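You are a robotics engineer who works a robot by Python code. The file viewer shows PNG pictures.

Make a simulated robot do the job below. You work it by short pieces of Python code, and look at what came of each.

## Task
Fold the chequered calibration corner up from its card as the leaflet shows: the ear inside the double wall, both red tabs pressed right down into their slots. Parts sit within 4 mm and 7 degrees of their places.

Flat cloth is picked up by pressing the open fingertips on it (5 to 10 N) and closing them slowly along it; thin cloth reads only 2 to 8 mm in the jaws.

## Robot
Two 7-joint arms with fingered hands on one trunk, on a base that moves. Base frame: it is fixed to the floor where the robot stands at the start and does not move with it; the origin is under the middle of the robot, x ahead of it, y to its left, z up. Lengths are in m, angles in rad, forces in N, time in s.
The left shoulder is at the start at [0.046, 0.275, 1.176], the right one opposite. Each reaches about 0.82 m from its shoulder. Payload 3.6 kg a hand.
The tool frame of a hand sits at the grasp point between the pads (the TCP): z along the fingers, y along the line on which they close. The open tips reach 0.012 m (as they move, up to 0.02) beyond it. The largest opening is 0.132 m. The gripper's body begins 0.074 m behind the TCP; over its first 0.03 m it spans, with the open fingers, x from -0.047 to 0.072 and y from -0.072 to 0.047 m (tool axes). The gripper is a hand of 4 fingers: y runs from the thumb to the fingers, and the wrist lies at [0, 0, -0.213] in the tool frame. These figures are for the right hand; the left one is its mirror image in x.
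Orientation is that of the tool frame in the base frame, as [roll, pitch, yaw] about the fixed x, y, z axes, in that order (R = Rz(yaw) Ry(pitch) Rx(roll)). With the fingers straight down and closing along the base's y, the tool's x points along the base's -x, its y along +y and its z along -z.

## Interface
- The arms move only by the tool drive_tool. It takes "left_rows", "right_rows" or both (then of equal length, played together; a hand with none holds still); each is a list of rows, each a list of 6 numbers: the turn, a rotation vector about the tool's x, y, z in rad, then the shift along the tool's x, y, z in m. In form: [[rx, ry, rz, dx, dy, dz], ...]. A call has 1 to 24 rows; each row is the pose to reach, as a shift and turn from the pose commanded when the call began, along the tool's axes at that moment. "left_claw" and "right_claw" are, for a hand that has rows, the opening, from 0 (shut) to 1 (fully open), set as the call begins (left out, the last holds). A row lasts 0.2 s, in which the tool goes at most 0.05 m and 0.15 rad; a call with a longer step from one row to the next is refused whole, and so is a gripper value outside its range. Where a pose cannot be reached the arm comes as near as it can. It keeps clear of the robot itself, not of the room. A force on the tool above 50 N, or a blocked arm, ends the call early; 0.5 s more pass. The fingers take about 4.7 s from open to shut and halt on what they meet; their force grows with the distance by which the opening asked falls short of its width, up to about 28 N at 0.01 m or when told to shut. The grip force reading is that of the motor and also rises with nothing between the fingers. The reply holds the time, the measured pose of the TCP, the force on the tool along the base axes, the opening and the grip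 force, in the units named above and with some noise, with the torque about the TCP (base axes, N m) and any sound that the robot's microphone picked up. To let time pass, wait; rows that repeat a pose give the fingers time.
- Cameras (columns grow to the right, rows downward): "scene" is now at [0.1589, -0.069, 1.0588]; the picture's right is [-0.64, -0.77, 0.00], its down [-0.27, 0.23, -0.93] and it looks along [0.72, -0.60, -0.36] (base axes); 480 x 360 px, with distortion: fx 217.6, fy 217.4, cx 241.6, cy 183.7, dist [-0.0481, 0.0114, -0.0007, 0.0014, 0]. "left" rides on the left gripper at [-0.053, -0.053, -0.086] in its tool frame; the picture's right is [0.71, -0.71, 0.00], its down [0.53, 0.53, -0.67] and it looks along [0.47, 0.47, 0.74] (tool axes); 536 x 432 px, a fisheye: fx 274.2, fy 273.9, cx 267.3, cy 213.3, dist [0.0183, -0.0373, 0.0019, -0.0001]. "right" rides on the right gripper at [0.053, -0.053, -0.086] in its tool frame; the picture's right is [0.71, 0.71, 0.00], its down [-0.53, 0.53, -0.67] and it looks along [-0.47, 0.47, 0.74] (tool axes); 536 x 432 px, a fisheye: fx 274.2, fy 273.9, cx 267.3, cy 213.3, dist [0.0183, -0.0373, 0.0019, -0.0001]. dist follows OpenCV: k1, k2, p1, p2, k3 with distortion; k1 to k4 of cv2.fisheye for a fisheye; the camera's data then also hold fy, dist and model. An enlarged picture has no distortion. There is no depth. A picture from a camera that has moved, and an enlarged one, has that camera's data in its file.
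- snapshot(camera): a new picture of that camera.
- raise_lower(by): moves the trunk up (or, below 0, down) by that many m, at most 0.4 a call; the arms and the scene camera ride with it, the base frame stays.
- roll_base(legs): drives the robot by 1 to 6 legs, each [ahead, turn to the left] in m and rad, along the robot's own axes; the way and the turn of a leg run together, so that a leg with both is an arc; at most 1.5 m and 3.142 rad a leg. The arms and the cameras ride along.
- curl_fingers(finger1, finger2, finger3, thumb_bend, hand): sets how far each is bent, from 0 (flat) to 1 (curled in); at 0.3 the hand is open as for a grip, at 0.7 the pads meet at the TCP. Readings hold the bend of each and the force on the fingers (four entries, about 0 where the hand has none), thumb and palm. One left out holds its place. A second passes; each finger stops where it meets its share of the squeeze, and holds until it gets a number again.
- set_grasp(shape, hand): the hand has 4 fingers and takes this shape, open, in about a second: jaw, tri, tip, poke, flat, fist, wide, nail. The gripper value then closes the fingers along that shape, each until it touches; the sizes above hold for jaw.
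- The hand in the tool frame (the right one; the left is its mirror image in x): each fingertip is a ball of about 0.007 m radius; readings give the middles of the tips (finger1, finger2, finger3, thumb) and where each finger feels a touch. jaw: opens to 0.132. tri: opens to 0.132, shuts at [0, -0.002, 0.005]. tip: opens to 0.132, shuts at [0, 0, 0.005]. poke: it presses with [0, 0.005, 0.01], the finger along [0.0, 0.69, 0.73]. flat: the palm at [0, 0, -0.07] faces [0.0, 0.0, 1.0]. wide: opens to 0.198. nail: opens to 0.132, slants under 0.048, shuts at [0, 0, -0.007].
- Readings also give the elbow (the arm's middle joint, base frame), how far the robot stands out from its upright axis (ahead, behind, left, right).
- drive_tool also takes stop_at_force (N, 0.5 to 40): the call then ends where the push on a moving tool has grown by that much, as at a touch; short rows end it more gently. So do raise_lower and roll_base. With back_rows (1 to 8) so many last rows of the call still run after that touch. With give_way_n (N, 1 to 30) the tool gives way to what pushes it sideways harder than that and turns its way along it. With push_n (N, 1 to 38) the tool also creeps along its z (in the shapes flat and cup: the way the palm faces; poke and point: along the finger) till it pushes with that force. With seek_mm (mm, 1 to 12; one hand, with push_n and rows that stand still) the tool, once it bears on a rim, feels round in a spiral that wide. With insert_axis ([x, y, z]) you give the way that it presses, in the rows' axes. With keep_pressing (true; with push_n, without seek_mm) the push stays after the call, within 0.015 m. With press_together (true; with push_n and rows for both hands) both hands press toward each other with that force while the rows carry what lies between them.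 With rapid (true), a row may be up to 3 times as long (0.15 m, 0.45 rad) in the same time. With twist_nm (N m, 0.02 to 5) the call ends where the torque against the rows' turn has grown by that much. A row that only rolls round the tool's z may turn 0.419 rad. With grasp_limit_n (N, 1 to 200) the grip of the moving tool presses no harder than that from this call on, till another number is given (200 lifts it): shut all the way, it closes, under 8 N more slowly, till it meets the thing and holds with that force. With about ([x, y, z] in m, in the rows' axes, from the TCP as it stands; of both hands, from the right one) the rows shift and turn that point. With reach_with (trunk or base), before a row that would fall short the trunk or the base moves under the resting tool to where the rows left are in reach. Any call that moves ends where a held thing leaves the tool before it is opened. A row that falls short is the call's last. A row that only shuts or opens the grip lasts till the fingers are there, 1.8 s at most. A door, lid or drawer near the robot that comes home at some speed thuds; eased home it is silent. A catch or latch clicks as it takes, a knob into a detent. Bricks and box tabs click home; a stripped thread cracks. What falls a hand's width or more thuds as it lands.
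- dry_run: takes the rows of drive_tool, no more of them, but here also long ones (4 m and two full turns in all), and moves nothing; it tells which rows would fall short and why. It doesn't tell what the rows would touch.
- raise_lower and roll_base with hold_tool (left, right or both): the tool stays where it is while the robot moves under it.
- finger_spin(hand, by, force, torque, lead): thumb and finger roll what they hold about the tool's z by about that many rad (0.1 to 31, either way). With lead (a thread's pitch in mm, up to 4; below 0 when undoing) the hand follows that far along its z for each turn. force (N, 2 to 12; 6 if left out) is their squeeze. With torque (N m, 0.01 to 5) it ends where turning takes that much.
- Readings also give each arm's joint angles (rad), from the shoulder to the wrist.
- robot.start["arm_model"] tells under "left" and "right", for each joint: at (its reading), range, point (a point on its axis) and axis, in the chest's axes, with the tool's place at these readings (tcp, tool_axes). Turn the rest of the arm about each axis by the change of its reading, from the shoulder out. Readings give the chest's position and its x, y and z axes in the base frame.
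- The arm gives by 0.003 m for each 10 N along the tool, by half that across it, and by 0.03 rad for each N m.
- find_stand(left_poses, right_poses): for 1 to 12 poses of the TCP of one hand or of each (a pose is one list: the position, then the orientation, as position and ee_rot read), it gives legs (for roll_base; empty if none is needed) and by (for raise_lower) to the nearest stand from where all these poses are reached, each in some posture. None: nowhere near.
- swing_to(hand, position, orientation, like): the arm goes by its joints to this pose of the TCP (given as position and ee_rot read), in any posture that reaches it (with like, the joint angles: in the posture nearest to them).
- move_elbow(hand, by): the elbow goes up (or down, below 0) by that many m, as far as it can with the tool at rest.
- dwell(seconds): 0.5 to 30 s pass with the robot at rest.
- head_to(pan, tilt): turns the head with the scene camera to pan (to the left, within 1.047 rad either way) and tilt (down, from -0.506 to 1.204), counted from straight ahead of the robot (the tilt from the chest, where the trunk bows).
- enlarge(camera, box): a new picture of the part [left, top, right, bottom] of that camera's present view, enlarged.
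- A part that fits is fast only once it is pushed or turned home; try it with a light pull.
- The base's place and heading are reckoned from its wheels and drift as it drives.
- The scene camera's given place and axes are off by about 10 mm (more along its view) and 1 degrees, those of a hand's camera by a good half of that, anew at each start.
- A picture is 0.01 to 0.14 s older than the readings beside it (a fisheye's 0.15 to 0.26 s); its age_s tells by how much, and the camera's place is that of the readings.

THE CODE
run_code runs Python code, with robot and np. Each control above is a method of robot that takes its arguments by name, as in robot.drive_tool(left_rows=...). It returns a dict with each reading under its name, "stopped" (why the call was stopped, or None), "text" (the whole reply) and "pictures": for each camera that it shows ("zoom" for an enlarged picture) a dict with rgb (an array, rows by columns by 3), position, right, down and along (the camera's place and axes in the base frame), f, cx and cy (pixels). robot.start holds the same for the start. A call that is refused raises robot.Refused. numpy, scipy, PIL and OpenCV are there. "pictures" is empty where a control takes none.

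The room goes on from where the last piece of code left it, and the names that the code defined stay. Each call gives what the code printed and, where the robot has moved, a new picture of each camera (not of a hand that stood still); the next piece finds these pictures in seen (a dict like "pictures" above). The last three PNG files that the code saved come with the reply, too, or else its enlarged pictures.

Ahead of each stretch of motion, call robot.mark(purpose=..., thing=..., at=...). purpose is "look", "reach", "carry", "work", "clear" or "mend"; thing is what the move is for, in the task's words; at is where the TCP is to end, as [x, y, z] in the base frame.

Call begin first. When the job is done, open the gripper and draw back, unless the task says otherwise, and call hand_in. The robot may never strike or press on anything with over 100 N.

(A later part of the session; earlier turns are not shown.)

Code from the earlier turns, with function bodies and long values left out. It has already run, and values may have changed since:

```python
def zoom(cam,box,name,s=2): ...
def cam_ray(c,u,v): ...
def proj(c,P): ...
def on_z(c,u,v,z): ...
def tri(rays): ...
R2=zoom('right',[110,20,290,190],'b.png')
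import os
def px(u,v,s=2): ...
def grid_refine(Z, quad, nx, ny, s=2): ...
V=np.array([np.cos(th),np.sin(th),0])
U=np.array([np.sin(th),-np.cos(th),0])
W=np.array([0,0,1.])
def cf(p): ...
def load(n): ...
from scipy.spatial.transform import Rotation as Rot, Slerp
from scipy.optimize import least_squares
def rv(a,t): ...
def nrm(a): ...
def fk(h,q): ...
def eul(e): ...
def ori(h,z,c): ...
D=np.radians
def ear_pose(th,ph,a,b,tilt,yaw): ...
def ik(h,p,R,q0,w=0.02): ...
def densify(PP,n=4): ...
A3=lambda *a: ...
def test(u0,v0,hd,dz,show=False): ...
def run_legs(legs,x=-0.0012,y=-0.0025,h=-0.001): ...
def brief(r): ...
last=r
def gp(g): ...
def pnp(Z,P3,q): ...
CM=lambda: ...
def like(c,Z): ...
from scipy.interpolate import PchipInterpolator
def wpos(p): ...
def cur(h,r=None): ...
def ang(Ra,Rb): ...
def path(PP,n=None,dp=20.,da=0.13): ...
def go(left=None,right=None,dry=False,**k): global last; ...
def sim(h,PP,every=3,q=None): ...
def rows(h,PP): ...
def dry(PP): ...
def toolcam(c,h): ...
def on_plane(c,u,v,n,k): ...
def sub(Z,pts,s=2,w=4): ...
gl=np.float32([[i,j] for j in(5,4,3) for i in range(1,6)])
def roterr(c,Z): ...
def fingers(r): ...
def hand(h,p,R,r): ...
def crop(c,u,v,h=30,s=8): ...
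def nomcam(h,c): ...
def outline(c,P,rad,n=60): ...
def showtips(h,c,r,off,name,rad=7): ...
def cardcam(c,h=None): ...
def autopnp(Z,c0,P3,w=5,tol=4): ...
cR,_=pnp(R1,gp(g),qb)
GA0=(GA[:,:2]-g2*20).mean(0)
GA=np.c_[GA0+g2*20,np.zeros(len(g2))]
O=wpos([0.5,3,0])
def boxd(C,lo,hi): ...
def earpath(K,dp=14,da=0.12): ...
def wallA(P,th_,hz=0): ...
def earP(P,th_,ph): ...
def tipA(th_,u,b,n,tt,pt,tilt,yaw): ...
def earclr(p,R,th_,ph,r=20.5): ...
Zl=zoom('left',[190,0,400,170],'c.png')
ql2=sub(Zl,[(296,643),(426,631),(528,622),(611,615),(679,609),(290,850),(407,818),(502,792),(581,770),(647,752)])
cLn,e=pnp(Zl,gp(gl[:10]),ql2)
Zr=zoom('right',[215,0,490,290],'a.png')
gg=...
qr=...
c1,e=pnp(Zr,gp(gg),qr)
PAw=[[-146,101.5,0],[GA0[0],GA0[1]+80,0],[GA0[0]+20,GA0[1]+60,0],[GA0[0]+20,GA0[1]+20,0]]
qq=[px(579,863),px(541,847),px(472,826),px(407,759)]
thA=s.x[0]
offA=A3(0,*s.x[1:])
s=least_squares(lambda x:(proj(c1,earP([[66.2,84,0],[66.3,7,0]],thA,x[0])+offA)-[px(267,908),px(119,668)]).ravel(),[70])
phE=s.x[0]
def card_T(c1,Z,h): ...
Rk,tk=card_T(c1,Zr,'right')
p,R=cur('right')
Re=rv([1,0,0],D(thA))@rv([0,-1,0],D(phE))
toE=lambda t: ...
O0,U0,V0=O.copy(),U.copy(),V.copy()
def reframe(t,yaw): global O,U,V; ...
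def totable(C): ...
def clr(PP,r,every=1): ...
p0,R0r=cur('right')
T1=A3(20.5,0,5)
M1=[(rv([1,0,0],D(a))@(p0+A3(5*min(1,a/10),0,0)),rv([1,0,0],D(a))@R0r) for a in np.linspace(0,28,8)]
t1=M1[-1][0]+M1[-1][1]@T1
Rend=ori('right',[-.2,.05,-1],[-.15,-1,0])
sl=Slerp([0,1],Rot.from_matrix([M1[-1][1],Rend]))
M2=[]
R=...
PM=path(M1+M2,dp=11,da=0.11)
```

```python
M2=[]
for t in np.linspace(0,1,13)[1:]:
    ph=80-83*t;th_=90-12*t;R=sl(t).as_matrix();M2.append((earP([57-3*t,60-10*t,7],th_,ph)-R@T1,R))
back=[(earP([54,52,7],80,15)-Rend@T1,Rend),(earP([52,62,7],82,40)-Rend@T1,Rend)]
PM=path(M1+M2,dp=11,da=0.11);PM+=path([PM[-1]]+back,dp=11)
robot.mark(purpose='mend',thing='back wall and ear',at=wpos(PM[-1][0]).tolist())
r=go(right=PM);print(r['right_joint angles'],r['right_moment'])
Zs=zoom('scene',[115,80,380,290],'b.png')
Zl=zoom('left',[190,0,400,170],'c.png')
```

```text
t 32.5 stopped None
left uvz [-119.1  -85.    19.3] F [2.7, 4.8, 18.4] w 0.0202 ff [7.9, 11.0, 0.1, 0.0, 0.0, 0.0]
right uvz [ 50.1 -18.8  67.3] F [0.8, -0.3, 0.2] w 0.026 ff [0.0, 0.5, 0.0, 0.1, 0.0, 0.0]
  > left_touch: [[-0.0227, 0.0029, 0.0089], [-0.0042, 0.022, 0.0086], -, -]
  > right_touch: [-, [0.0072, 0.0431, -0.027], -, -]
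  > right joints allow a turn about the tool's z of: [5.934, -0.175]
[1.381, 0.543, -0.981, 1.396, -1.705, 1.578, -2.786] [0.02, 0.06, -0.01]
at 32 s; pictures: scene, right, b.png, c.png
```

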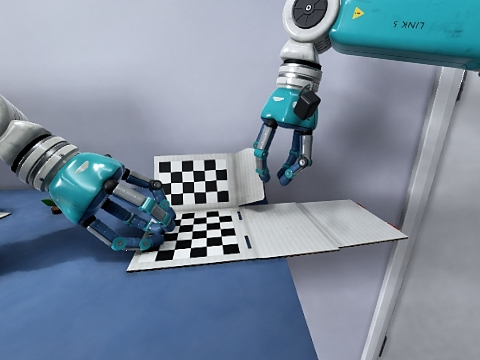

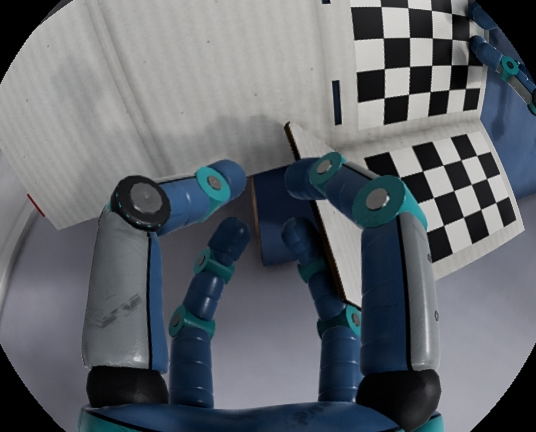

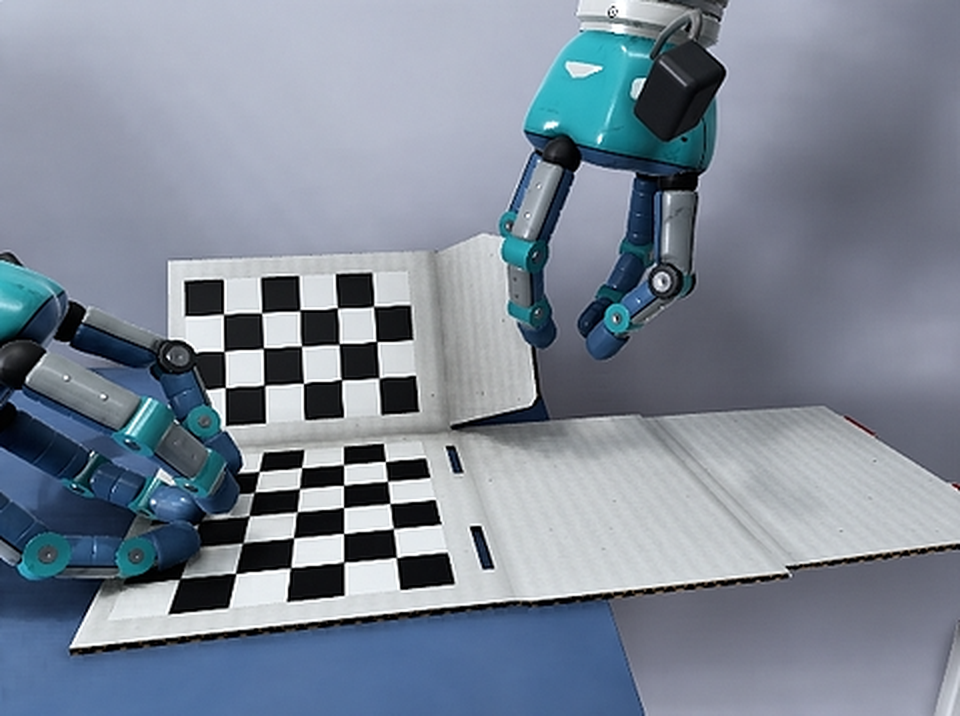

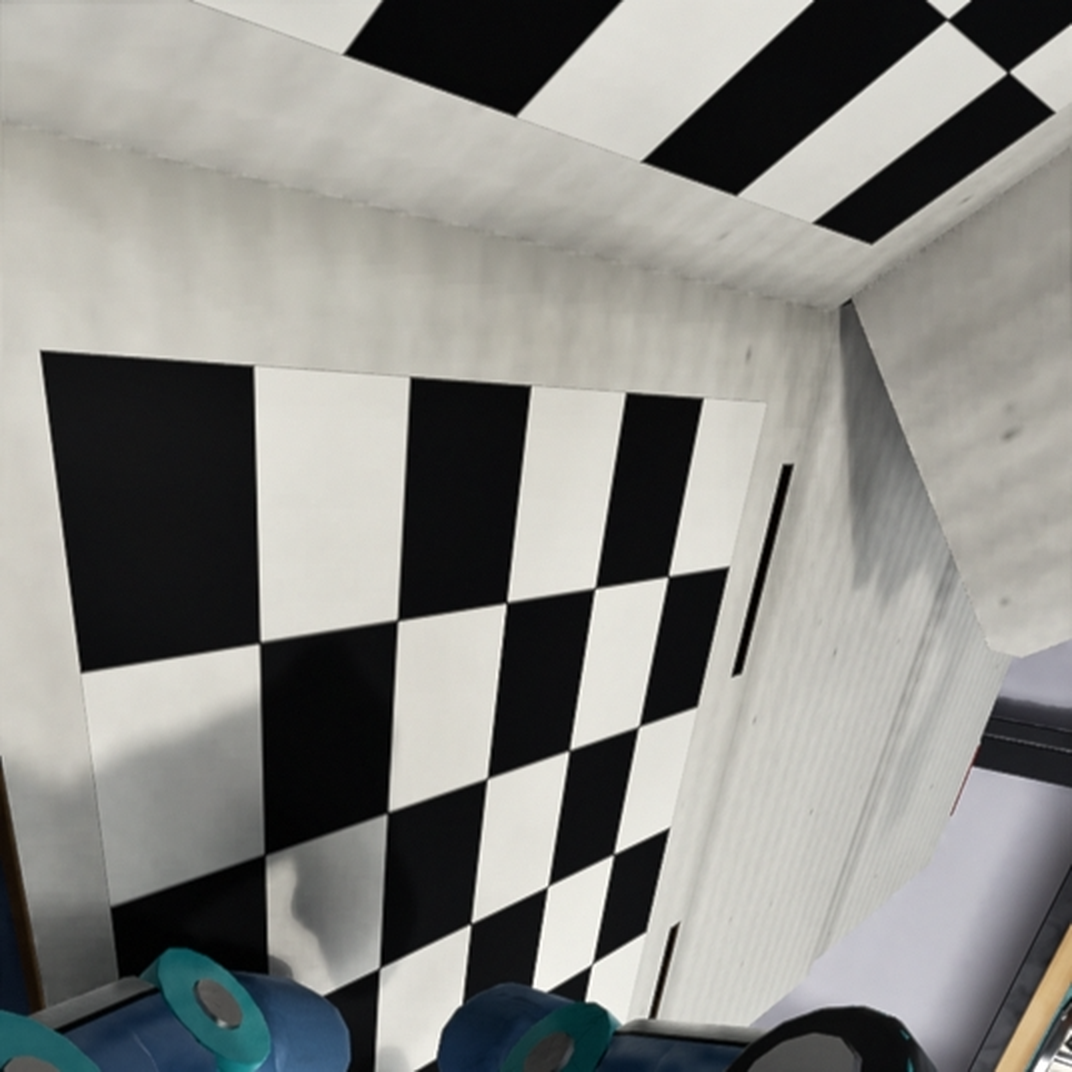

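```python
ql2=sub(Zl,[(260,643),(398,621),(507,603),(596,589),(669,577),(266,855),(388,813),(488,779),(570,751),(640,727)])
cLn,e=pnp(Zl,gp(gl[:10]),ql2);Rk,tk=card_T(cLn,Zl,'left');print(e,np.degrees(Rot.from_matrix(Rk).as_rotvec()),tk)
Zr=zoom('right',[275,0,530,320],'a.png')
```

```text
0.2778467140267935 [-0.0309 -0.1686  2.4352] [-4.275   3.3091 -1.0706]
at 32 s; pictures: a.png
```

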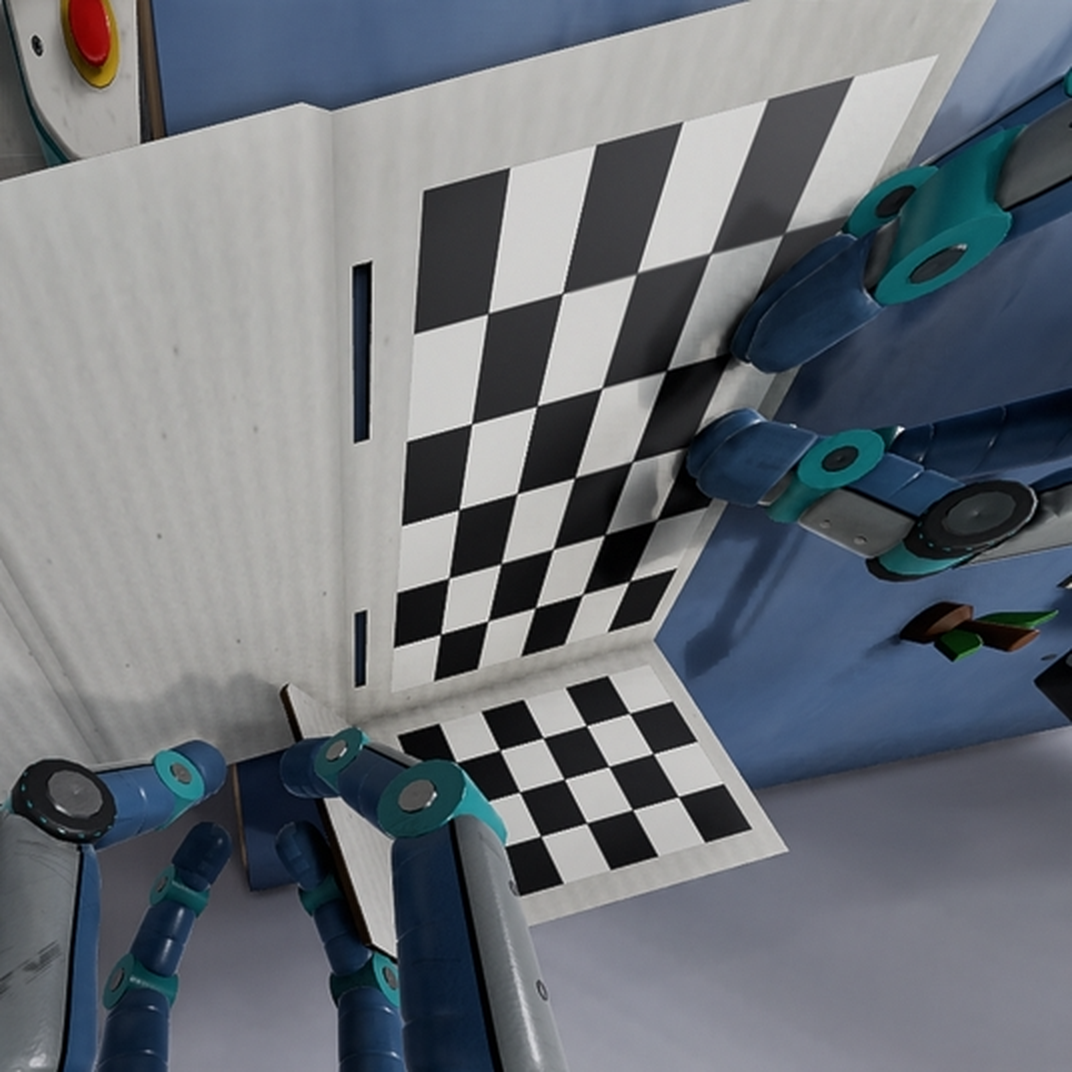

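```python
qr=sub(Zr,[(488,314),(563,293),(637,274),(710,254),(471,424),(537,406),(603,388),(458,509),(517,493),(576,478),(448,578),(501,563),(554,549),(440,635),(487,622),(535,608),(583,595),(629,582)])
c1,e=pnp(Zr,gp(gg),qr);Rk,tk=card_T(c1,Zr,'right');print(e,np.degrees(Rot.from_matrix(Rk).as_rotvec()),tk)
qq=[px(789,852),px(752,828),px(681,796),px(632,717),px(567,783),px(518,743)];PAw2=PAw+[[GA0[0]+60,GA0[1]+40,0],[GA0[0]+80,GA0[1]+20,0]];qq=qq[:5];PAw2=PAw2[:5]
s=least_squares(lambda x:(proj(c1,wallA(PAw2,x[0])+[0,x[1],x[2]])-qq).ravel(),[50,0,0]);print(s.x,np.abs(s.fun).max());thA=s.x[0];offA=A3(0,*s.x[1:])
s=least_squares(lambda x:(proj(c1,earP([[66.2,84,0],[66.3,7,0]],thA,x[0])+offA)-[px(372,941),px(288,684)]).ravel(),[70]);print(s.x,s.fun);phE=s.x[0]
p,R=cur('right');Re=rv([1,0,0],D(thA))@rv([0,-1,0],D(phE))
print([toE(t) for t in last['right_fingertips']])
tt=Rk.T@(earP([54,50,7],78,-3)-tk);print('farthest tip',tt,[ (a,np.degrees(np.arctan2((rv([1,0,0],D(a)).T@tt)[2],tt[0]))-7) for a in(40,45,50,55)])
```

```text
0.10497771207352002 [-0.0828  0.1912  3.4652] [-7.9895  5.271   1.5129]
[57.9591 -1.9539  1.1595] 1.4520151612298378
[59.1684] [1.7107 2.8973 0.3341 3.054 ]
[array([75.0969, 33.5319, -1.128 ]), array([ 58.4074,  47.4323, -17.8065]), array([ 73.6911,  41.211 , -40.4667]), array([ 90.1649,  25.681 , -22.7695])]
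farthest tip [62.067  -2.7787 48.4658] [(40, np.float64(25.085797035441793)), (45, np.float64(23.27683971413998)), (50, np.float64(21.201312935947517)), (55, np.float64(18.852875340551712))]
at 32 s; pictures: none, as the robot has not moved
```

```python
reframe([-6,4.5,0],2.8)
def vert(line,tiltU=0):
    # tool pointing down; finger1->finger3 line at angle `line`; then tipped about U
    x=-A3(np.cos(D(line)),np.sin(D(line)),0);z=A3(0,0,-1)
    return rv([1,0,0],D(tiltU))@np.c_[x,np.cross(z,x),z]
TQ=A3(33,0,5)
p,R=cur('right');print(p,np.degrees(np.arctan2(-R[1,0],-R[0,0])))
Rh=vert(-72);ph_=A3(-12,76,0)-Rh@TQ;ph_[2]=128
PH=path([(p,R),(p+A3(13,-2,15),R),(p+A3(10,8,58),Slerp([0,1],Rot.from_matrix([R,Rh]))(0.25).as_matrix()),(ph_,Rh)],dp=16,da=0.135)
for q_ in PH[:10]: print(earclr(*q_,57,58,28))
clr(PH,33,4);dry(PH)
pl,Rl=cur('left');PL=[(pl+A3(-1.2,0,-0.8)*min(1,(i+1)/4),Rl) for i in range(len(PH))]
robot.mark(purpose='reach',thing='back wall',at=wpos(ph_).tolist())
r=go(left=PL,right=PH,right_claw=0.39);print(r['right_joint angles'],r['right_fingertips'])
Zs=zoom('scene',[115,80,380,290],'b.png')
```

```text
[ 54.892  -25.9715  67.3   ] 35.17375609736376
([17, -1, 45, 44, 45], [83, 59, 94, 107, 108])
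([21, 5, 47, 47, 55], [87, 65, 100, 112, 116])
([24, 9, 48, 50, 65], [89, 70, 105, 116, 124])
([26, 15, 50, 51, 75], [90, 76, 110, 117, 131])
([22, 19, 51, 49, 78], [86, 78, 111, 115, 133])
([17, 22, 50, 44, 77], [80, 77, 110, 111, 131])
([11, 23, 47, 39, 75], [73, 76, 108, 105, 128])
([8, 25, 43, 32, 73], [66, 74, 105, 98, 124])
([9, 26, 38, 26, 72], [59, 71, 100, 90, 120])
([13, 27, 31, 20, 70], [52, 68, 94, 82, 116])
0 [ 67. -28.  79.] table 73 flap 61 room 94 left 137
4 [ 65. -18. 125.] table 114 flap 108 room 75 left 150
8 [ 52.  -1. 127.] table 116 flap 111 room 59 left 151
12 [ 25.  23. 128.] table 117 flap 113 room 50 left 127
15 [ -2.  45. 128.] table 119 flap 116 room 25 left 121
16 right hand would fall short: row 16 (row 16: the arm is stretched; short by 0.006 m and 0.07 rad; no clear posture reaches the last pose from here; it does with the base 0.1 m ahead and 0.0 to the left; it does with the tool turned by [0.035, -0.262, 0.0] rad about the base axes; with reach_with the robot looks for a place from which the rows are in reach)
t 36.2 stopped None
left uvz [-117.5  -83.9   19.4] F [1.5, 2.1, 19.3] w 0.0197 ff [7.0, 12.5, 0.0, 0.0, 0.0, 0.0]
right uvz [  1.7  42.1 127.3] F [0.2, 1.1, -0.4] w 0.0509 ff [0.1, 0.0, 0.0, 0.1, 0.1, 0.0]
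  > left_touch: [[-0.0216, 0.0039, 0.0088], [-0.0043, 0.0217, 0.0099], -, -]
  > right hand out of reach, approached as far as the arm can: row 16 (row 16: the arm is stretched; short by 0.006 m and 0.07 rad)
  > left joints allow a turn about the tool's z of: [3.316, -5.061]
  > right joints allow a turn about the tool's z of: [4.363, -1.571]
[1.798, 0.031, -1.011, 0.309, -1.763, 1.702, -1.431] [[0.033, -0.0001, 0.0051], [-0.0002, 0.0334, 0.0049], [-0.0318, 0.0007, 0.005], [0.0, -0.0332, 0.005]]
at 36 s; pictures: scene, right, b.png
```

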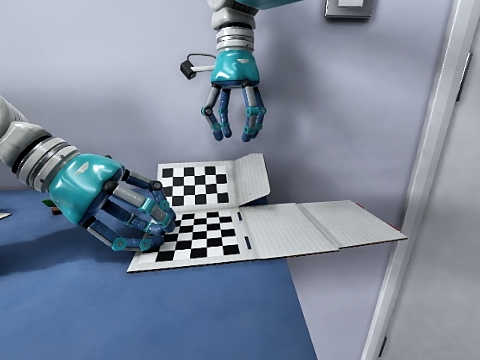

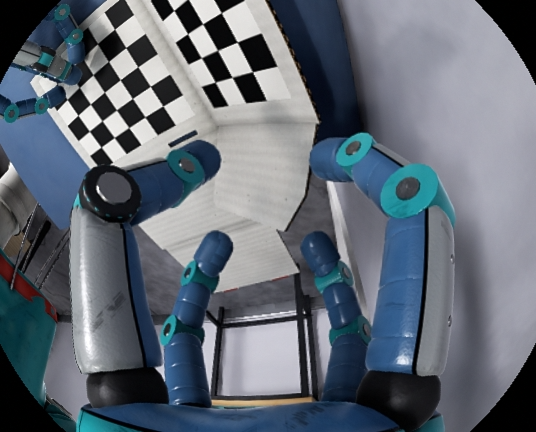

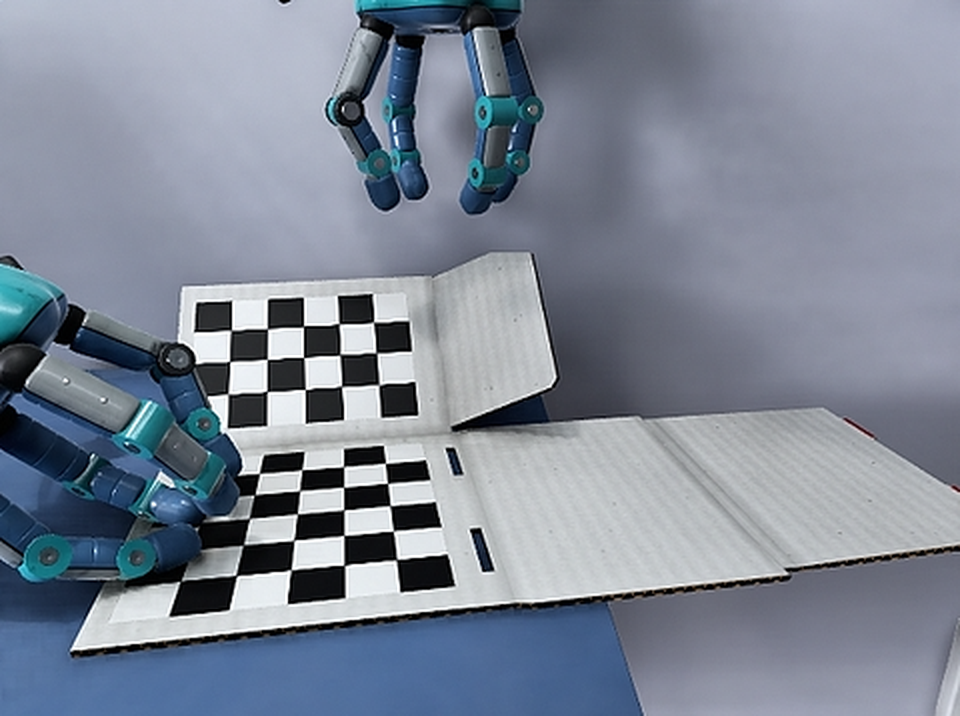

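```python
Zr=zoom('right',[60,0,340,250],'a.png')
Zs3=zoom('scene',[115,140,300,280],'b.png',3)
```

```text
at 36 s; pictures: a.png, b.png
```

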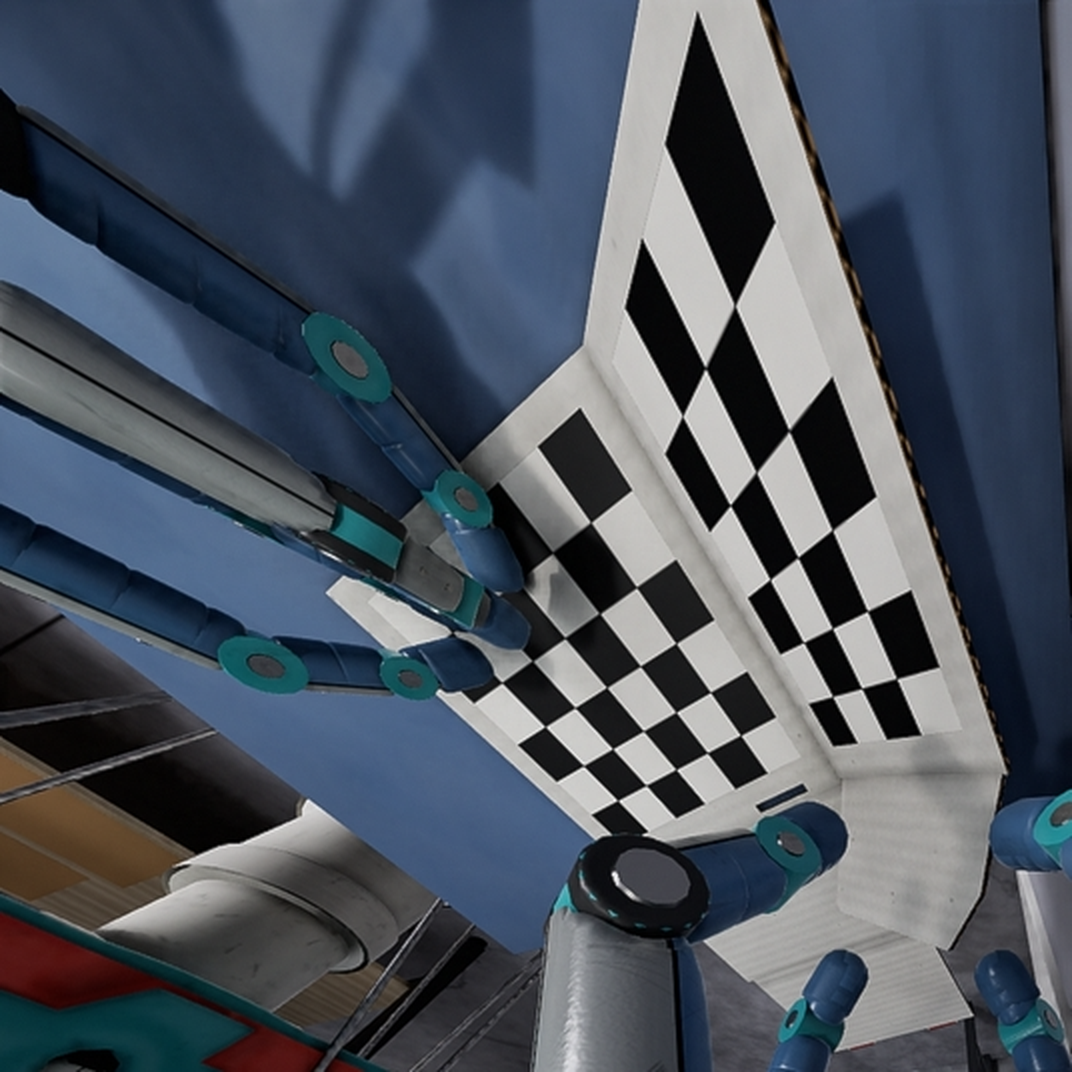

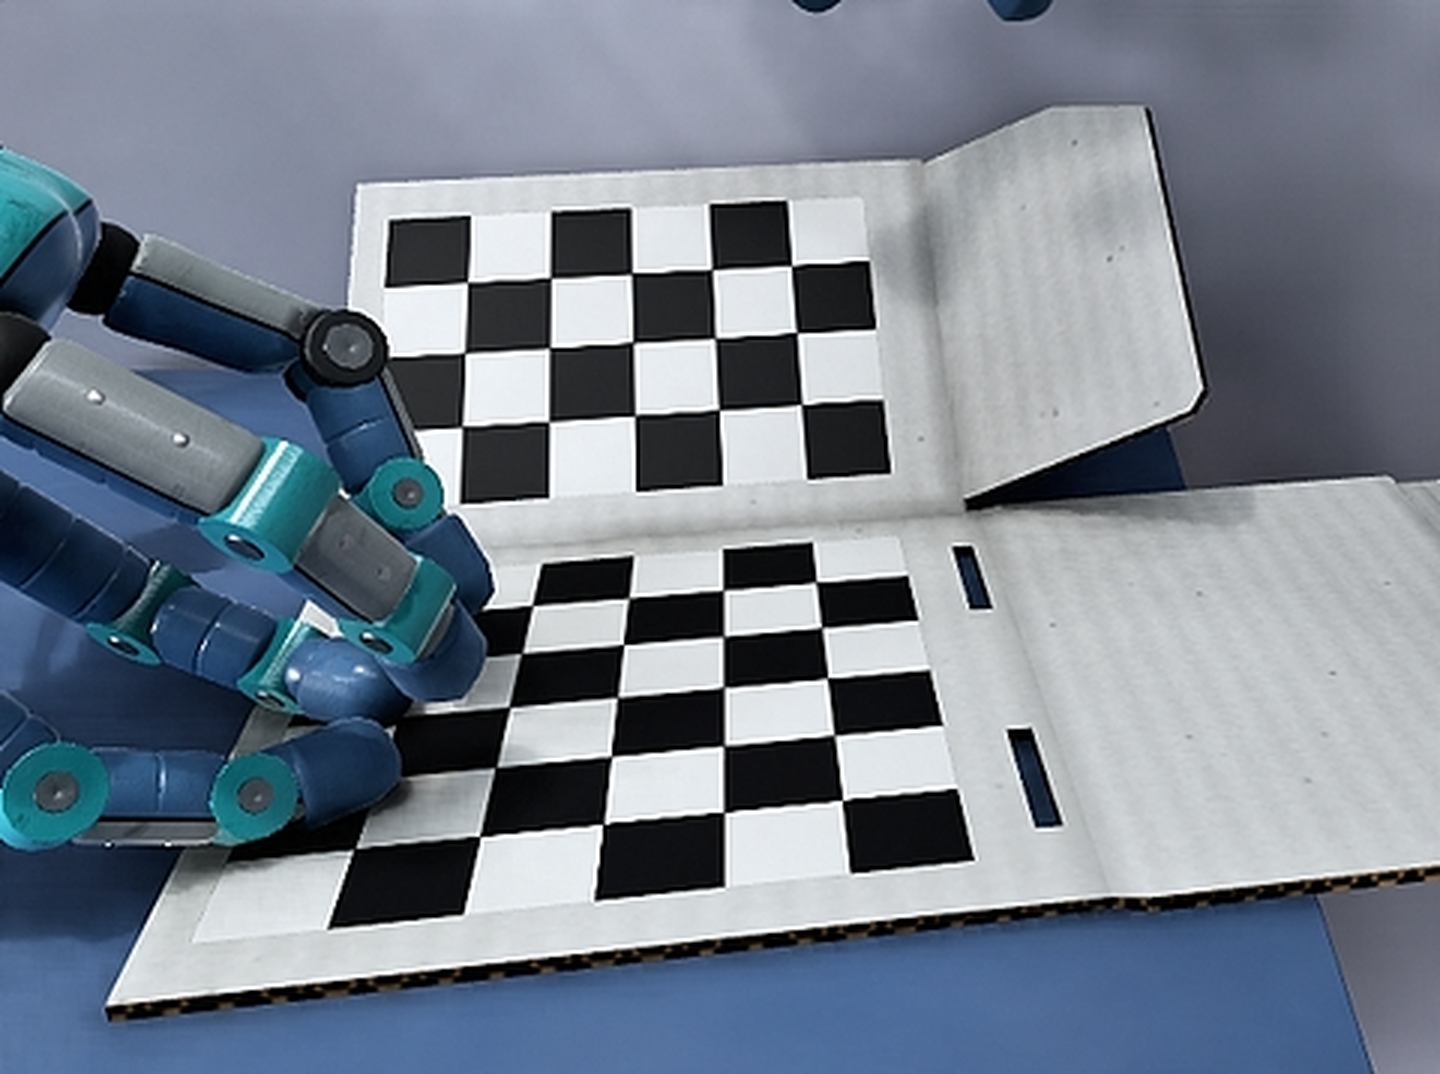

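```python
gs=np.float32([[2,1],[3,1],[4,1],[5,1],[2,2],[3,2],[4,2],[5,2],[2,3],[3,3],[4,3],[5,3],[2,4],[3,4],[4,4],[5,4],[2,5],[3,5],[4,5],[5,5]])
qs_=sub(Zs3,[(480,836),(604,827),(725,818),(843,808),(495,768),(611,759),(724,751),(835,743),(509,707),(616,700),(724,692),(829,685),(521,653),(622,646),(724,639),(823,633),(532,606),(627,599),(723,593),(818,586)],3)
cS3,e=pnp(Zs3,gp(gs),qs_);print(e,cS3['position'],cf(Zs3['position']))
g2,qa_,e=grid_refine(Zs3,[(373,510),(891,473),(864,197),(391,220)],6,4,3);print(e)
s=least_squares(lambda x:(proj(cS3,wallA(GA,x[0])+[x[3],x[1],x[2]])-qa_).ravel(),[50,0,0,0]);print(s.x,np.abs(s.fun).max());thA=s.x[0];offA=A3(0,*s.x[1:3])
s=least_squares(lambda x:(proj(cS3,earP([[41.5,97.3,0],[66.2,84,0],[66.3,7,0]],thA,x[0])+offA)-[px(1050,107,3),px(1144,106,3),px(1201,386,3)]).ravel(),[70]);print(s.x,s.fun);phE=s.x[0]
gr_=np.float32([[1,5],[2,5],[3,5],[4,5],[5,5],[2,4],[3,4],[4,4],[5,4],[3,3],[4,3],[5,3],[4,2],[5,2]])
qr=sub(Zr,[(591,523),(638,589),(679,644),(713,693),(743,735),(600,614),(642,667),(678,713),(708,754),(607,688),(644,732),(676,770),(613,749),(647,786)])
c1,e=pnp(Zr,gp(gr_),qr);Rk,tk=card_T(c1,Zr,'right');print(e,np.degrees(Rot.from_matrix(Rk).as_rotvec()),tk)
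# outline of the long flap from the first pictures
Za0=load(sorted(f for f in os.listdir('pics') if 'zoom' in f and f.endswith('json'))[0][:-5])
g,q0,e=grid_refine(Za0,[(161,639),(630,556),(559,393),(180,443)],6,6,3);c00,e=pnp(Za0,gp(g),q0);print(e)
cR2=like(cR,R2)
for n,a,b in[('B near',(1060,508),(860,690)),('B far',(893,329),(430,894)),('C near end',(1365,439),(596,233)),('B crease near',(706,563),(1004,991))]:
    print(n,tri([cam_ray(c00,*px(*a,3)),cam_ray(cR2,*px(*b))]))
print('rim lines',[on_z(cR2,*px(*uv),0).round(1) for uv in[(441,888),(426,866),(846,697),(833,672),(523,258),(540,267)]])
```

```text
0.2849747353926091 [ -47.4225 -351.0345  167.1953] [ -42.6758 -357.8222  169.3   ]
1.0051575
[41.4489 -2.4378  0.5098  0.0798] 0.4221392733493019
[41.783] [ 1.4788 -1.2606  0.4307 -1.2837  1.2337 -1.5154]
0.09737371347358703 [ 0.2256 -0.1039  0.6327] [2.7342 0.5883 0.9661]
0.23431892301704238
B near (array([ 105.7316, -145.4282,   -0.8469]), [np.float64(0.2907880287169398), np.float64(0.29078802871693954)])
B far (array([105.6915,   0.3986,  -0.7008]), [np.float64(0.46627924451793024), np.float64(0.46627924451789093)])
C near end (array([ 212.6574, -138.8474,    0.3636]), [np.float64(0.03990703823575047), np.float64(0.039907038235769056)])
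B crease near (array([   2.054 , -143.305 ,   -0.2024]), [np.float64(1.3104333231714889), np.float64(1.3104333231715384)])
rim lines [array([106.5,  -4.8,   0. ]), array([114. ,  -5.7,   0. ]), array([ 106.1, -141.6,    0. ]), array([ 113.3, -141.5,    0. ]), array([ 215.7, -122.1,    0. ]), array([ 213. , -124.5,    0. ])]
at 36 s; pictures: none, as the robot has not moved
```

```python
from scipy.optimize import brentq
reframe([1.5,0.5,0],0.2)
HA=A3(0,-1.4,-1.3);HE=A3(0.3,0,-1.3)
def toA(C,th_): return (C-HA)@rv([1,0,0],D(th_))+HA
def toEar(C,th_,ph): return (toA(C,th_)-HE)@rv([0,-1,0],D(ph))+HE
def fromA(P,th_): return (np.array(P,float)-HA)@rv([1,0,0],D(th_)).T+HA
def fromEar(P,th_,ph): return fromA((np.array(P,float)-HE)@rv([0,-1,0],D(ph)).T+HE,th_)
def fingers(r): return [(35,-70,8),(42+0.3*(r-17),-30,8),(28+0.72*(r-17),-6.5,7.5),(r,5,7)]
def earclr(p,R,th_,ph,r=33,nd=0):
    C,rad=hand('right',p,R,r);E=toEar(C,th_,ph)
    d=np.minimum(boxd(E,[0,2.5,-2.6],[50,97.4,0]),boxd(E,[0,2.5,-2.6],[66.2,88,0]))-rad
    d2=boxd(toA(C,th_),[-146,0,-2.6],[0,101.5,0])-rad
    f=lambda d:[round(float(d[i*12:(i+1)*12].min()),nd) for i in range(4)]+[round(float(d[48:].min()),nd)]
    return f(d),f(d2)
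def Rk_(line,tU,tV): return rv([1,0,0],D(tU))@rv([0,1,0],D(tV))@vert(line)
def hook(th_,line,tU,tV,uq=-11,L=22):
    R=Rk_(line,tU,tV)
    for a in np.arange(100,0,-0.25):
        p=fromA([uq,101.5-L*np.cos(D(a)),-2.6-L*np.sin(D(a))],th_)-R@TQ
        if earclr(p,R,th_,0,nd=2)[1][0]<=0: break
    return p,R
KH=[(42,42,-72,8,20),(60,42,-70,9,20),(86,42,-58,10,20),(92,18,-33,11,20),(102,0,-15,16,18),(120,-5,-11,29,16),(138,-6,-10,44,15)]
PK=[]
for th_,ph,ln,tU,tV in KH:
    p,R=hook(th_,ln,tU,tV);PK.append((p,R))
    print(th_,ph,p.round(),'Q',toA(p+R@TQ,th_).round(),'P',toEar(p+R@A3(-33,0,5),th_,ph).round(),earclr(p,R,th_,ph))
CL,rl=hand('left',A3(-119,-120,19.4),cur('left')[1],17);print('left dist from crease',(np.hypot(CL[:,1]+1.4,CL[:,2]+1.3)-rl)[CL[:,0]+rl>-147].min(),'sweep',(np.hypot(CL[:,0]+4,CL[:,2]-101)-rl).min()-102.5)
```

```text
42 42 [ 0. 46. 41.] Q [-11.  88. -20.] P [13. 32.  1.] ([6.0, 7.0, -6.0, 25.0, -1.0], [-0.0, 26.0, 5.0, 2.0, 39.0])
60 42 [ 1. 22. 61.] Q [-11.  84. -15.] P [27. 39. 14.] ([5.0, 12.0, 7.0, 29.0, 8.0], [-0.0, 22.0, 23.0, 15.0, 39.0])
86 42 [  7. -15.  74.] Q [-11.  81. -10.] P [45. 55. 16.] ([7.0, 14.0, 9.0, 33.0, 21.0], [-0.0, 25.0, 40.0, 28.0, 39.0])
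92 18 [ 17. -13.  73.] Q [-11.  81. -10.] P [47. 56.  9.] ([6.0, 21.0, 2.0, 27.0, 23.0], [-0.0, 30.0, 40.0, 28.0, 39.0])
102 0 [ 21. -17.  74.] Q [-11.  81. -10.] P [50. 60.  6.] ([6.0, 24.0, -1.0, 23.0, 27.0], [-0.0, 35.0, 43.0, 25.0, 40.0])
120 -5 [ 22. -39.  67.] Q [-11.  81. -10.] P [51. 63.  8.] ([6.0, 24.0, 1.0, 23.0, 29.0], [-0.0, 35.0, 44.0, 25.0, 41.0])
138 -6 [ 22. -58.  53.] Q [-11.  81. -10.] P [51. 65.  8.] ([6.0, 23.0, 1.0, 23.0, 30.0], [-0.0, 35.0, 45.0, 26.0, 41.0])
left dist from crease 90.42535616486491 sweep 12.306386546141738
at 36 s; pictures: none, as the robot has not moved
```

```python
for vv in(-120,-123):
    CL,rl=hand('left',A3(-119,vv,19.4),cur('left')[1],17)
    print(vv,[(a,round((boxd(toA(CL,a),[-146,0,-2.6],[0,101.5,0])-rl).min())) for a in(130,135,140,145)])
KH=[(42,42,-84,9,16),(60,42,-74,9,19),(86,42,-58,10,20),(92,18,-33,11,20),(102,0,-16,16,18),(120,-5,-10,29,16),(138,-6,-9,44,15)]
PK=[]
for th_,ph,ln,tU,tV in KH:
    p,R=hook(th_,ln,tU,tV,uq=-13,L=20.5);PK.append((p,R));C,rad=hand('right',p,R,33)
    print(th_,ph,p.round(),'P',toEar(p+R@A3(-33,0,5),th_,ph).round(),earclr(p,R,th_,ph),'left',round((np.linalg.norm(C[:,None]-CL[None],axis=2)-rad[:,None]-rl[None]).min()),'low',round((C[:,2]-rad).min()))
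p,R=PK[0]
PD=path([cur('right'),(p+A3(0,12,42),R),(p+A3(0,11,16),R),(p+A3(0,5,0),R)],dp=12,da=0.09)
for q_ in PD: print(q_[0].round(),earclr(*q_,41.5,42))
clr(PD,33,2);dry(PD+PK)
```

```text
-120 [(130, 18), (135, 10), (140, 2), (145, -1)]
-123 [(130, 21), (135, 13), (140, 5), (145, 1)]
42 42 [-8. 45. 45.] P [ 6. 33. 15.] ([7.0, -5.0, 8.0, 34.0, 10.0], [-0.0, 17.0, 8.0, 1.0, 40.0]) left 136 low 25
60 42 [-3. 22. 64.] P [25. 40. 20.] ([7.0, 8.0, 13.0, 33.0, 11.0], [-0.0, 19.0, 24.0, 15.0, 40.0]) left 120 low 43
86 42 [  5. -15.  75.] P [44. 57. 18.] ([8.0, 13.0, 11.0, 35.0, 22.0], [-0.0, 23.0, 39.0, 28.0, 39.0]) left 102 low 53
92 18 [ 15. -13.  74.] P [45. 58. 10.] ([8.0, 20.0, 3.0, 28.0, 24.0], [-0.0, 28.0, 38.0, 28.0, 39.0]) left 114 low 50
102 0 [ 19. -18.  75.] P [47. 61.  7.] ([8.0, 24.0, 0.0, 23.0, 28.0], [-0.0, 33.0, 41.0, 25.0, 40.0]) left 120 low 51
120 -5 [ 20. -39.  69.] P [49. 65.  6.] ([8.0, 24.0, -1.0, 23.0, 31.0], [-0.0, 34.0, 43.0, 24.0, 41.0]) left 107 low 43
138 -6 [ 20. -59.  55.] P [49. 66.  7.] ([8.0, 24.0, 0.0, 23.0, 32.0], [-0.0, 34.0, 43.0, 25.0, 41.0]) left 86 low 22
[ -3.  47. 119.] ([45.0, 18.0, 42.0, 62.0, 87.0], [42.0, 49.0, 66.0, 55.0, 109.0])
[ -5.  52. 111.] ([40.0, 11.0, 38.0, 57.0, 77.0], [35.0, 38.0, 55.0, 45.0, 99.0])
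[ -7.  55. 101.] ([34.0, 3.0, 33.0, 52.0, 66.0], [28.0, 28.0, 45.0, 36.0, 89.0])
[-8. 56. 91.] ([28.0, -5.0, 28.0, 47.0, 53.0], [21.0, 21.0, 36.0, 28.0, 78.0])
[-8. 56. 80.] ([20.0, -1.0, 22.0, 42.0, 41.0], [13.0, 16.0, 27.0, 20.0, 68.0])
[-8. 56. 68.] ([14.0, 2.0, 16.0, 37.0, 29.0], [6.0, 15.0, 18.0, 11.0, 57.0])
[-8. 55. 56.] ([13.0, -0.0, 10.0, 35.0, 18.0], [6.0, 16.0, 10.0, 3.0, 46.0])
[-8. 50. 45.] ([11.0, -1.0, 6.0, 34.0, 9.0], [4.0, 18.0, 5.0, -2.0, 39.0])
0 [ -3.  47. 119.] table 108 flap 106 room 25 left 124
2 [ -7.  55. 101.] table 86 flap 87 room 18 left 124
4 [-8. 56. 80.] table 63 flap 66 room 17 left 121
6 [-8. 55. 56.] table 38 flap 43 room 19 left 115
7 [-8. 50. 45.] table 27 flap 31 room 24 left 109
15 every row is in reach
at 36 s; pictures: scene
```

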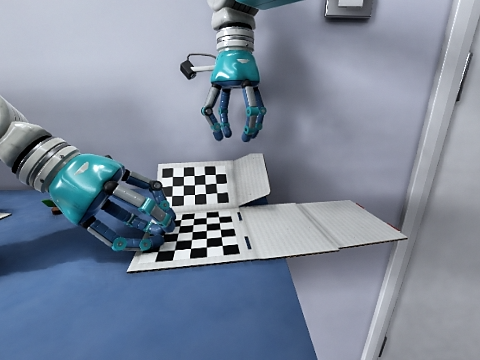

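```python
res=[]
for ln in(-80,-75,-70,-65):
  for tU in(5,9):
    for tV in(10,15,20):
      for uq in(-10,-14):
        p,R=hook(41.5,ln,tU,tV,uq=uq,L=18)
        for du in(0,8,16):
            PP=path([(p+A3(du,12,55),R),(p+A3(du*.3,10,16),R),(p+A3(0,4,0),R)],n=7)
            m=min(min(sum(earclr(*q_,41.5,42,nd=1),[])) for q_ in PP);res.append((m,ln,tU,tV,uq,du))
res.sort(reverse=True);print(res[:14])
```

```text
[(3.5, -80, 5, 20, -10, 16), (2.7, -75, 5, 15, -14, 16), (2.7, -75, 5, 15, -14, 8), (2.7, -80, 5, 20, -14, 16), (2.5, -80, 5, 15, -10, 16), (2.1, -75, 5, 20, -14, 16), (2.1, -75, 5, 20, -14, 8), (1.6, -80, 9, 20, -14, 16), (1.3, -80, 9, 20, -10, 16), (1.3, -80, 9, 20, -10, 8), (0.9, -80, 5, 20, -10, 8), (0.9, -80, 5, 15, -14, 16), (0.8, -75, 5, 10, -14, 16), (0.8, -75, 5, 10, -14, 8)]
at 36 s; pictures: none, as the robot has not moved
```

```python
KH=[(41.5,42,-78,5,19),(60,42,-72,8,20),(86,42,-58,10,20),(92,18,-33,11,20),(102,0,-16,16,18),(120,-5,-10,29,16),(138,-6,-9,44,15)]
PK=[hook(th_,ln,tU,tV,uq=-12,L=18) for th_,ph,ln,tU,tV in KH]
p,R=PK[0]
PD=path([cur('right'),(p+A3(16,12,55),R),(p+A3(5,10,16),R),(p+A3(0,4,0),R)],n=12)
for q_ in PD: print(q_[0].round(),min(sum(earclr(*q_,41.5,42),[])))
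t=robot.dry_run(right_rows=rows('right',PD+PK))['text'];print(t.split('\n')[0])
assert t.startswith('every')
pl,Rl=cur('left')
PL=[(pl+A3(*d),Rl) for d in[(0,0,7),(0,0,13),(0,-4,16),(-.5,-15,17),(-1,-28,17),(-1.5,-37,15),(-1.5,-39,12),(-1.5,-39,9),(-1.8,-39,6),(-2.2,-39,3),(-2.5,-39,1),(-2.5,-39,0)]]
robot.mark(purpose='reach',thing='back wall',at=wpos(PD[-1][0]).tolist())
r=go(left=PL,right=PD);print(r['right_joint angles'],PD[-1][0],ang(PD[-1][1],cur('right')[1]))
```

```text
[  4.  46. 125.] 23.0
[  8.  49. 122.] 19.0
[ 10.  52. 118.] 15.0
[ 11.  54. 113.] 12.0
[ 12.  56. 108.] 8.0
[ 12.  56. 102.] 6.0
[11. 56. 94.] 6.0
[ 8. 56. 85.] 9.0
[ 5. 55. 75.] 7.0
[ 1. 54. 65.] 3.0
[-1. 52. 56.] 4.0
[-4. 48. 48.] 4.0
every row is in reach
t 39.0 stopped None
left uvz [-121.6 -123.9   18. ] F [0.0, 1.3, 15.2] w 0.02 ff [6.4, 8.5, 0.0, 0.0, 0.0, 0.0]
right uvz [-3.3 48.2 47.9] F [-0.2, -0.4, -1.2] w 0.0509 ff [0.0, 0.1, 0.0, 0.1, 0.1, 0.0]
  > left_touch: [[-0.032, 0.0038, -0.003], [-0.003, 0.0181, 0.0085], -, -]
  > left joints allow a turn about the tool's z of: [3.491, -2.618]
  > right joints allow a turn about the tool's z of: [4.189, -1.745]
[1.435, 0.265, -0.897, 0.862, -1.77, 1.443, -1.122] [-3.8849 48.3126 47.5817] 0.0059673587861762785
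at 39 s; pictures: scene, right, left
```

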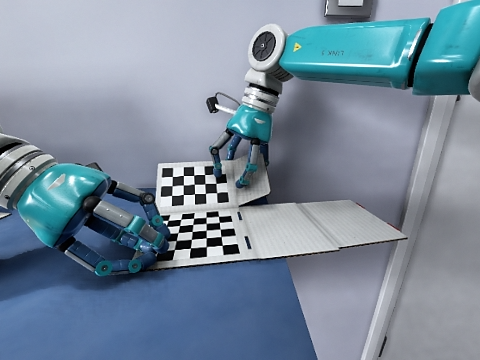

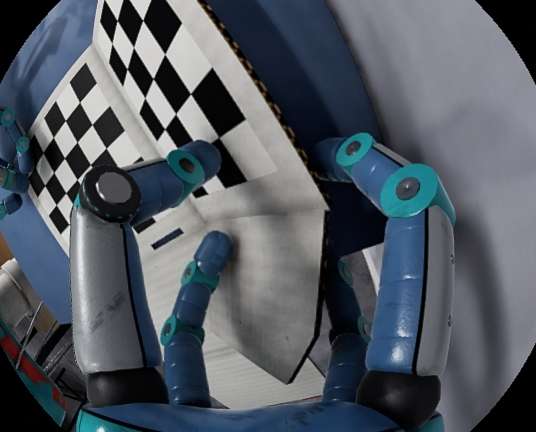

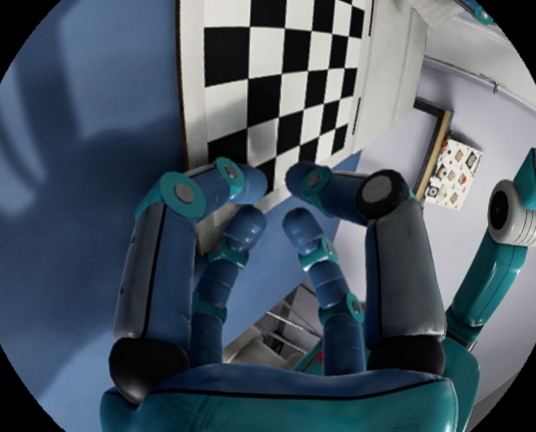

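```python
KHa=np.array(KH,float);fH=PchipInterpolator(np.arange(len(KHa)),KHa)
def hk(t):
    th_,ph,ln,tU,tV=fH(t);return hook(th_,ln,tU,tV,uq=-12,L=18)
PE=path([cur('right')]+[hk(t) for t in np.linspace(0,4,17)],dp=9,da=0.12)
pl,Rl=cur('left');PL=[(pl+A3(0,0,-2.0)*min(1,(i+1)/3),Rl) for i in range(len(PE))]
robot.mark(purpose='work',thing='back wall',at=wpos(PK[-1][0]).tolist())
r=go(left=PL,right=PE);print(len(PE),r['right_joint angles'],r['right_fingertips'])
Zs=zoom('scene',[115,80,380,290],'b.png')
```

```text
t 42.5 stopped None
left uvz [-121.3 -123.    18.3] F [0.1, 0.3, 23.0] w 0.02 ff [11.1, 11.4, 0.0, 0.0, 0.0, 0.1]
right uvz [ 20.  -19.1  77.8] F [1.8, 0.8, 1.7] w 0.0509 ff [2.1, 0.0, 0.7, 0.0, 0.1, 0.0]
  > left_touch: [[-0.0202, 0.0042, 0.009], [-0.0037, 0.0204, 0.009], -, -]
  > right_touch: [[0.031, -0.0041, 0.0054], -, [-0.031, 0.0066, 0.0047], -]
  > left joints allow a turn about the tool's z of: [3.491, -2.618]
  > right joints allow a turn about the tool's z of: [5.236, -1.222]
15 [1.337, 0.579, -0.977, 1.585, -1.852, 1.375, -1.815] [[0.0316, -0.0002, 0.0064], [-0.0002, 0.0334, 0.0049], [-0.0327, 0.0002, 0.0053], [0.0, -0.0332, 0.005]]
at 42 s; pictures: scene, right, b.png
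```

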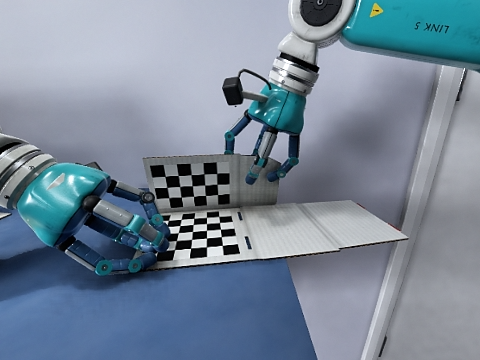

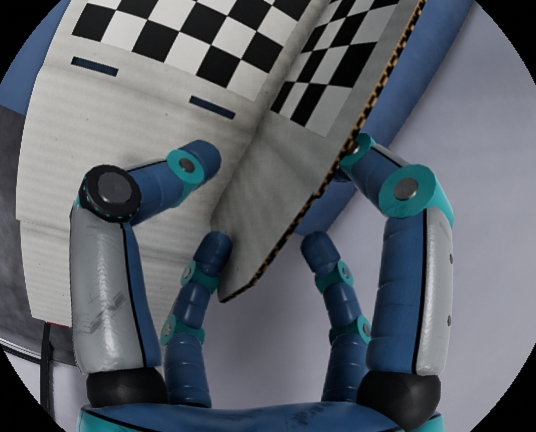

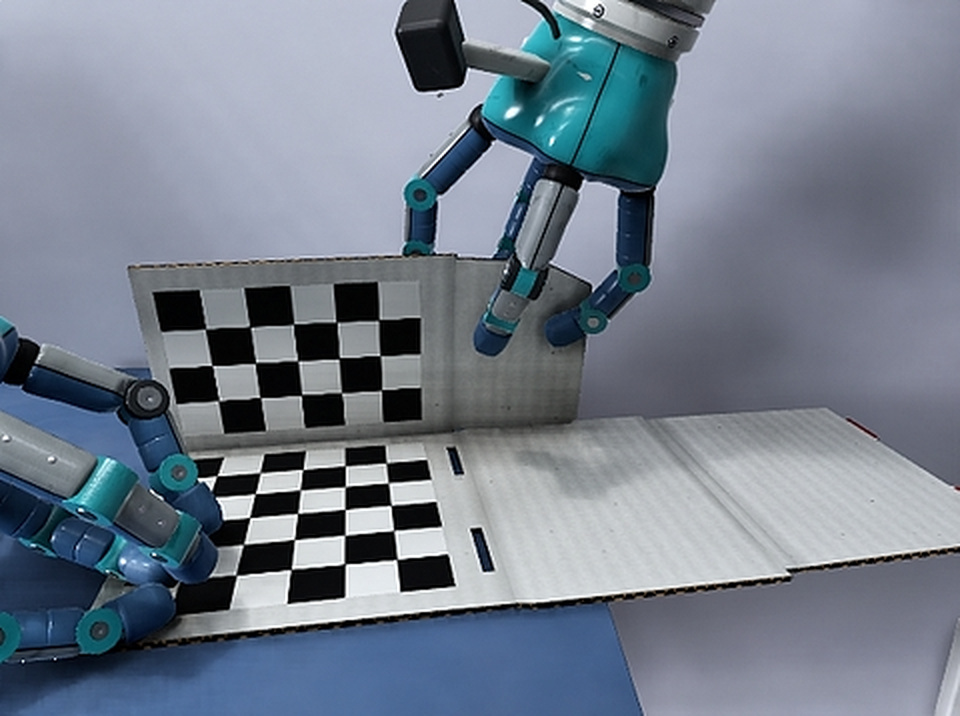

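```python
def scenecam(Z,ref=None):
    # card-frame camera for a scene picture, following small chest moves
    ref=ref or (cS3,Zs3);c,Z0_=ref;M=lambda c:np.array([c['right'],c['down'],c['along']])
    Rr=M(c).T@M(Z0_);d=dict(Z);d['position']=c['position']+Rr@(np.array(Z['position'])-Z0_['position'])*1000
    d['right'],d['down'],d['along']=M(Z)@Rr.T;return d
cs=scenecam(Zs)
s=least_squares(lambda x:(proj(cs,np.vstack([fromA([[-146,101.5,0],[0,101.5,0]],x[0]),fromEar([[66.2,84,0]],*x)]))-[px(128,268),px(456,257),px(591,285)]).ravel(),[100,0]);print(s.x,s.fun)
PF=path([cur('right')]+[hk(t) for t in np.linspace(4.25,6,8)],dp=7,da=0.1)
PF+=path([hk(t) for t in np.linspace(6,2,17)],dp=11,da=0.13)
print(len(PF));clr(PF,33,3)
robot.mark(purpose='work',thing='back wall',at=wpos(PF[-1][0]).tolist())
r=go(right=PF);print(r['right_fingertips'])
Zs=zoom('scene',[115,80,380,290],'b.png')
```

```text
[100.9318   2.8362] [-1.2544  0.3406  0.0937 -1.2417  0.0545 -0.031 ]
18
0 [ 20. -25.  77.] table 56 flap 53 room 97 left 122
3 [ 21. -45.  69.] table 45 flap 41 room 122 left 108
6 [ 21. -61.  56.] table 27 flap 23 room 143 left 91
9 [ 21. -35.  74.] table 52 flap 49 room 110 left 115
12 [ 18. -14.  77.] table 56 flap 52 room 82 left 122
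15 [ 12. -14.  77.] table 56 flap 53 room 89 left 112
17 [  6. -14.  78.] table 58 flap 55 room 96 left 106
t 46.6 stopped None
left uvz [-120.5 -124.    20.5] F [0.8, 0.9, 25.5] w 0.0199 ff [10.9, 14.3, 0.0, 0.0, 0.0, 0.0]
right uvz [  7.1 -14.1  77.3] F [0.2, -0.2, -0.5] w 0.0509 ff [0.3, 0.0, 0.0, 0.0, 0.0, 0.0]
  > left_touch: [[-0.0228, 0.0038, 0.01], [-0.0044, 0.0227, 0.0102], -, -]
  > right_touch: [[0.0288, -0.004, 0.0043], -, -, -]
  > right joints allow a turn about the tool's z of: [4.538, -1.745]
[[0.033, -0.0002, 0.0064], [-0.0002, 0.0334, 0.0049], [-0.0337, 0.0002, 0.006], [0.0, -0.0332, 0.005]]
at 47 s; pictures: scene, right, b.png
```

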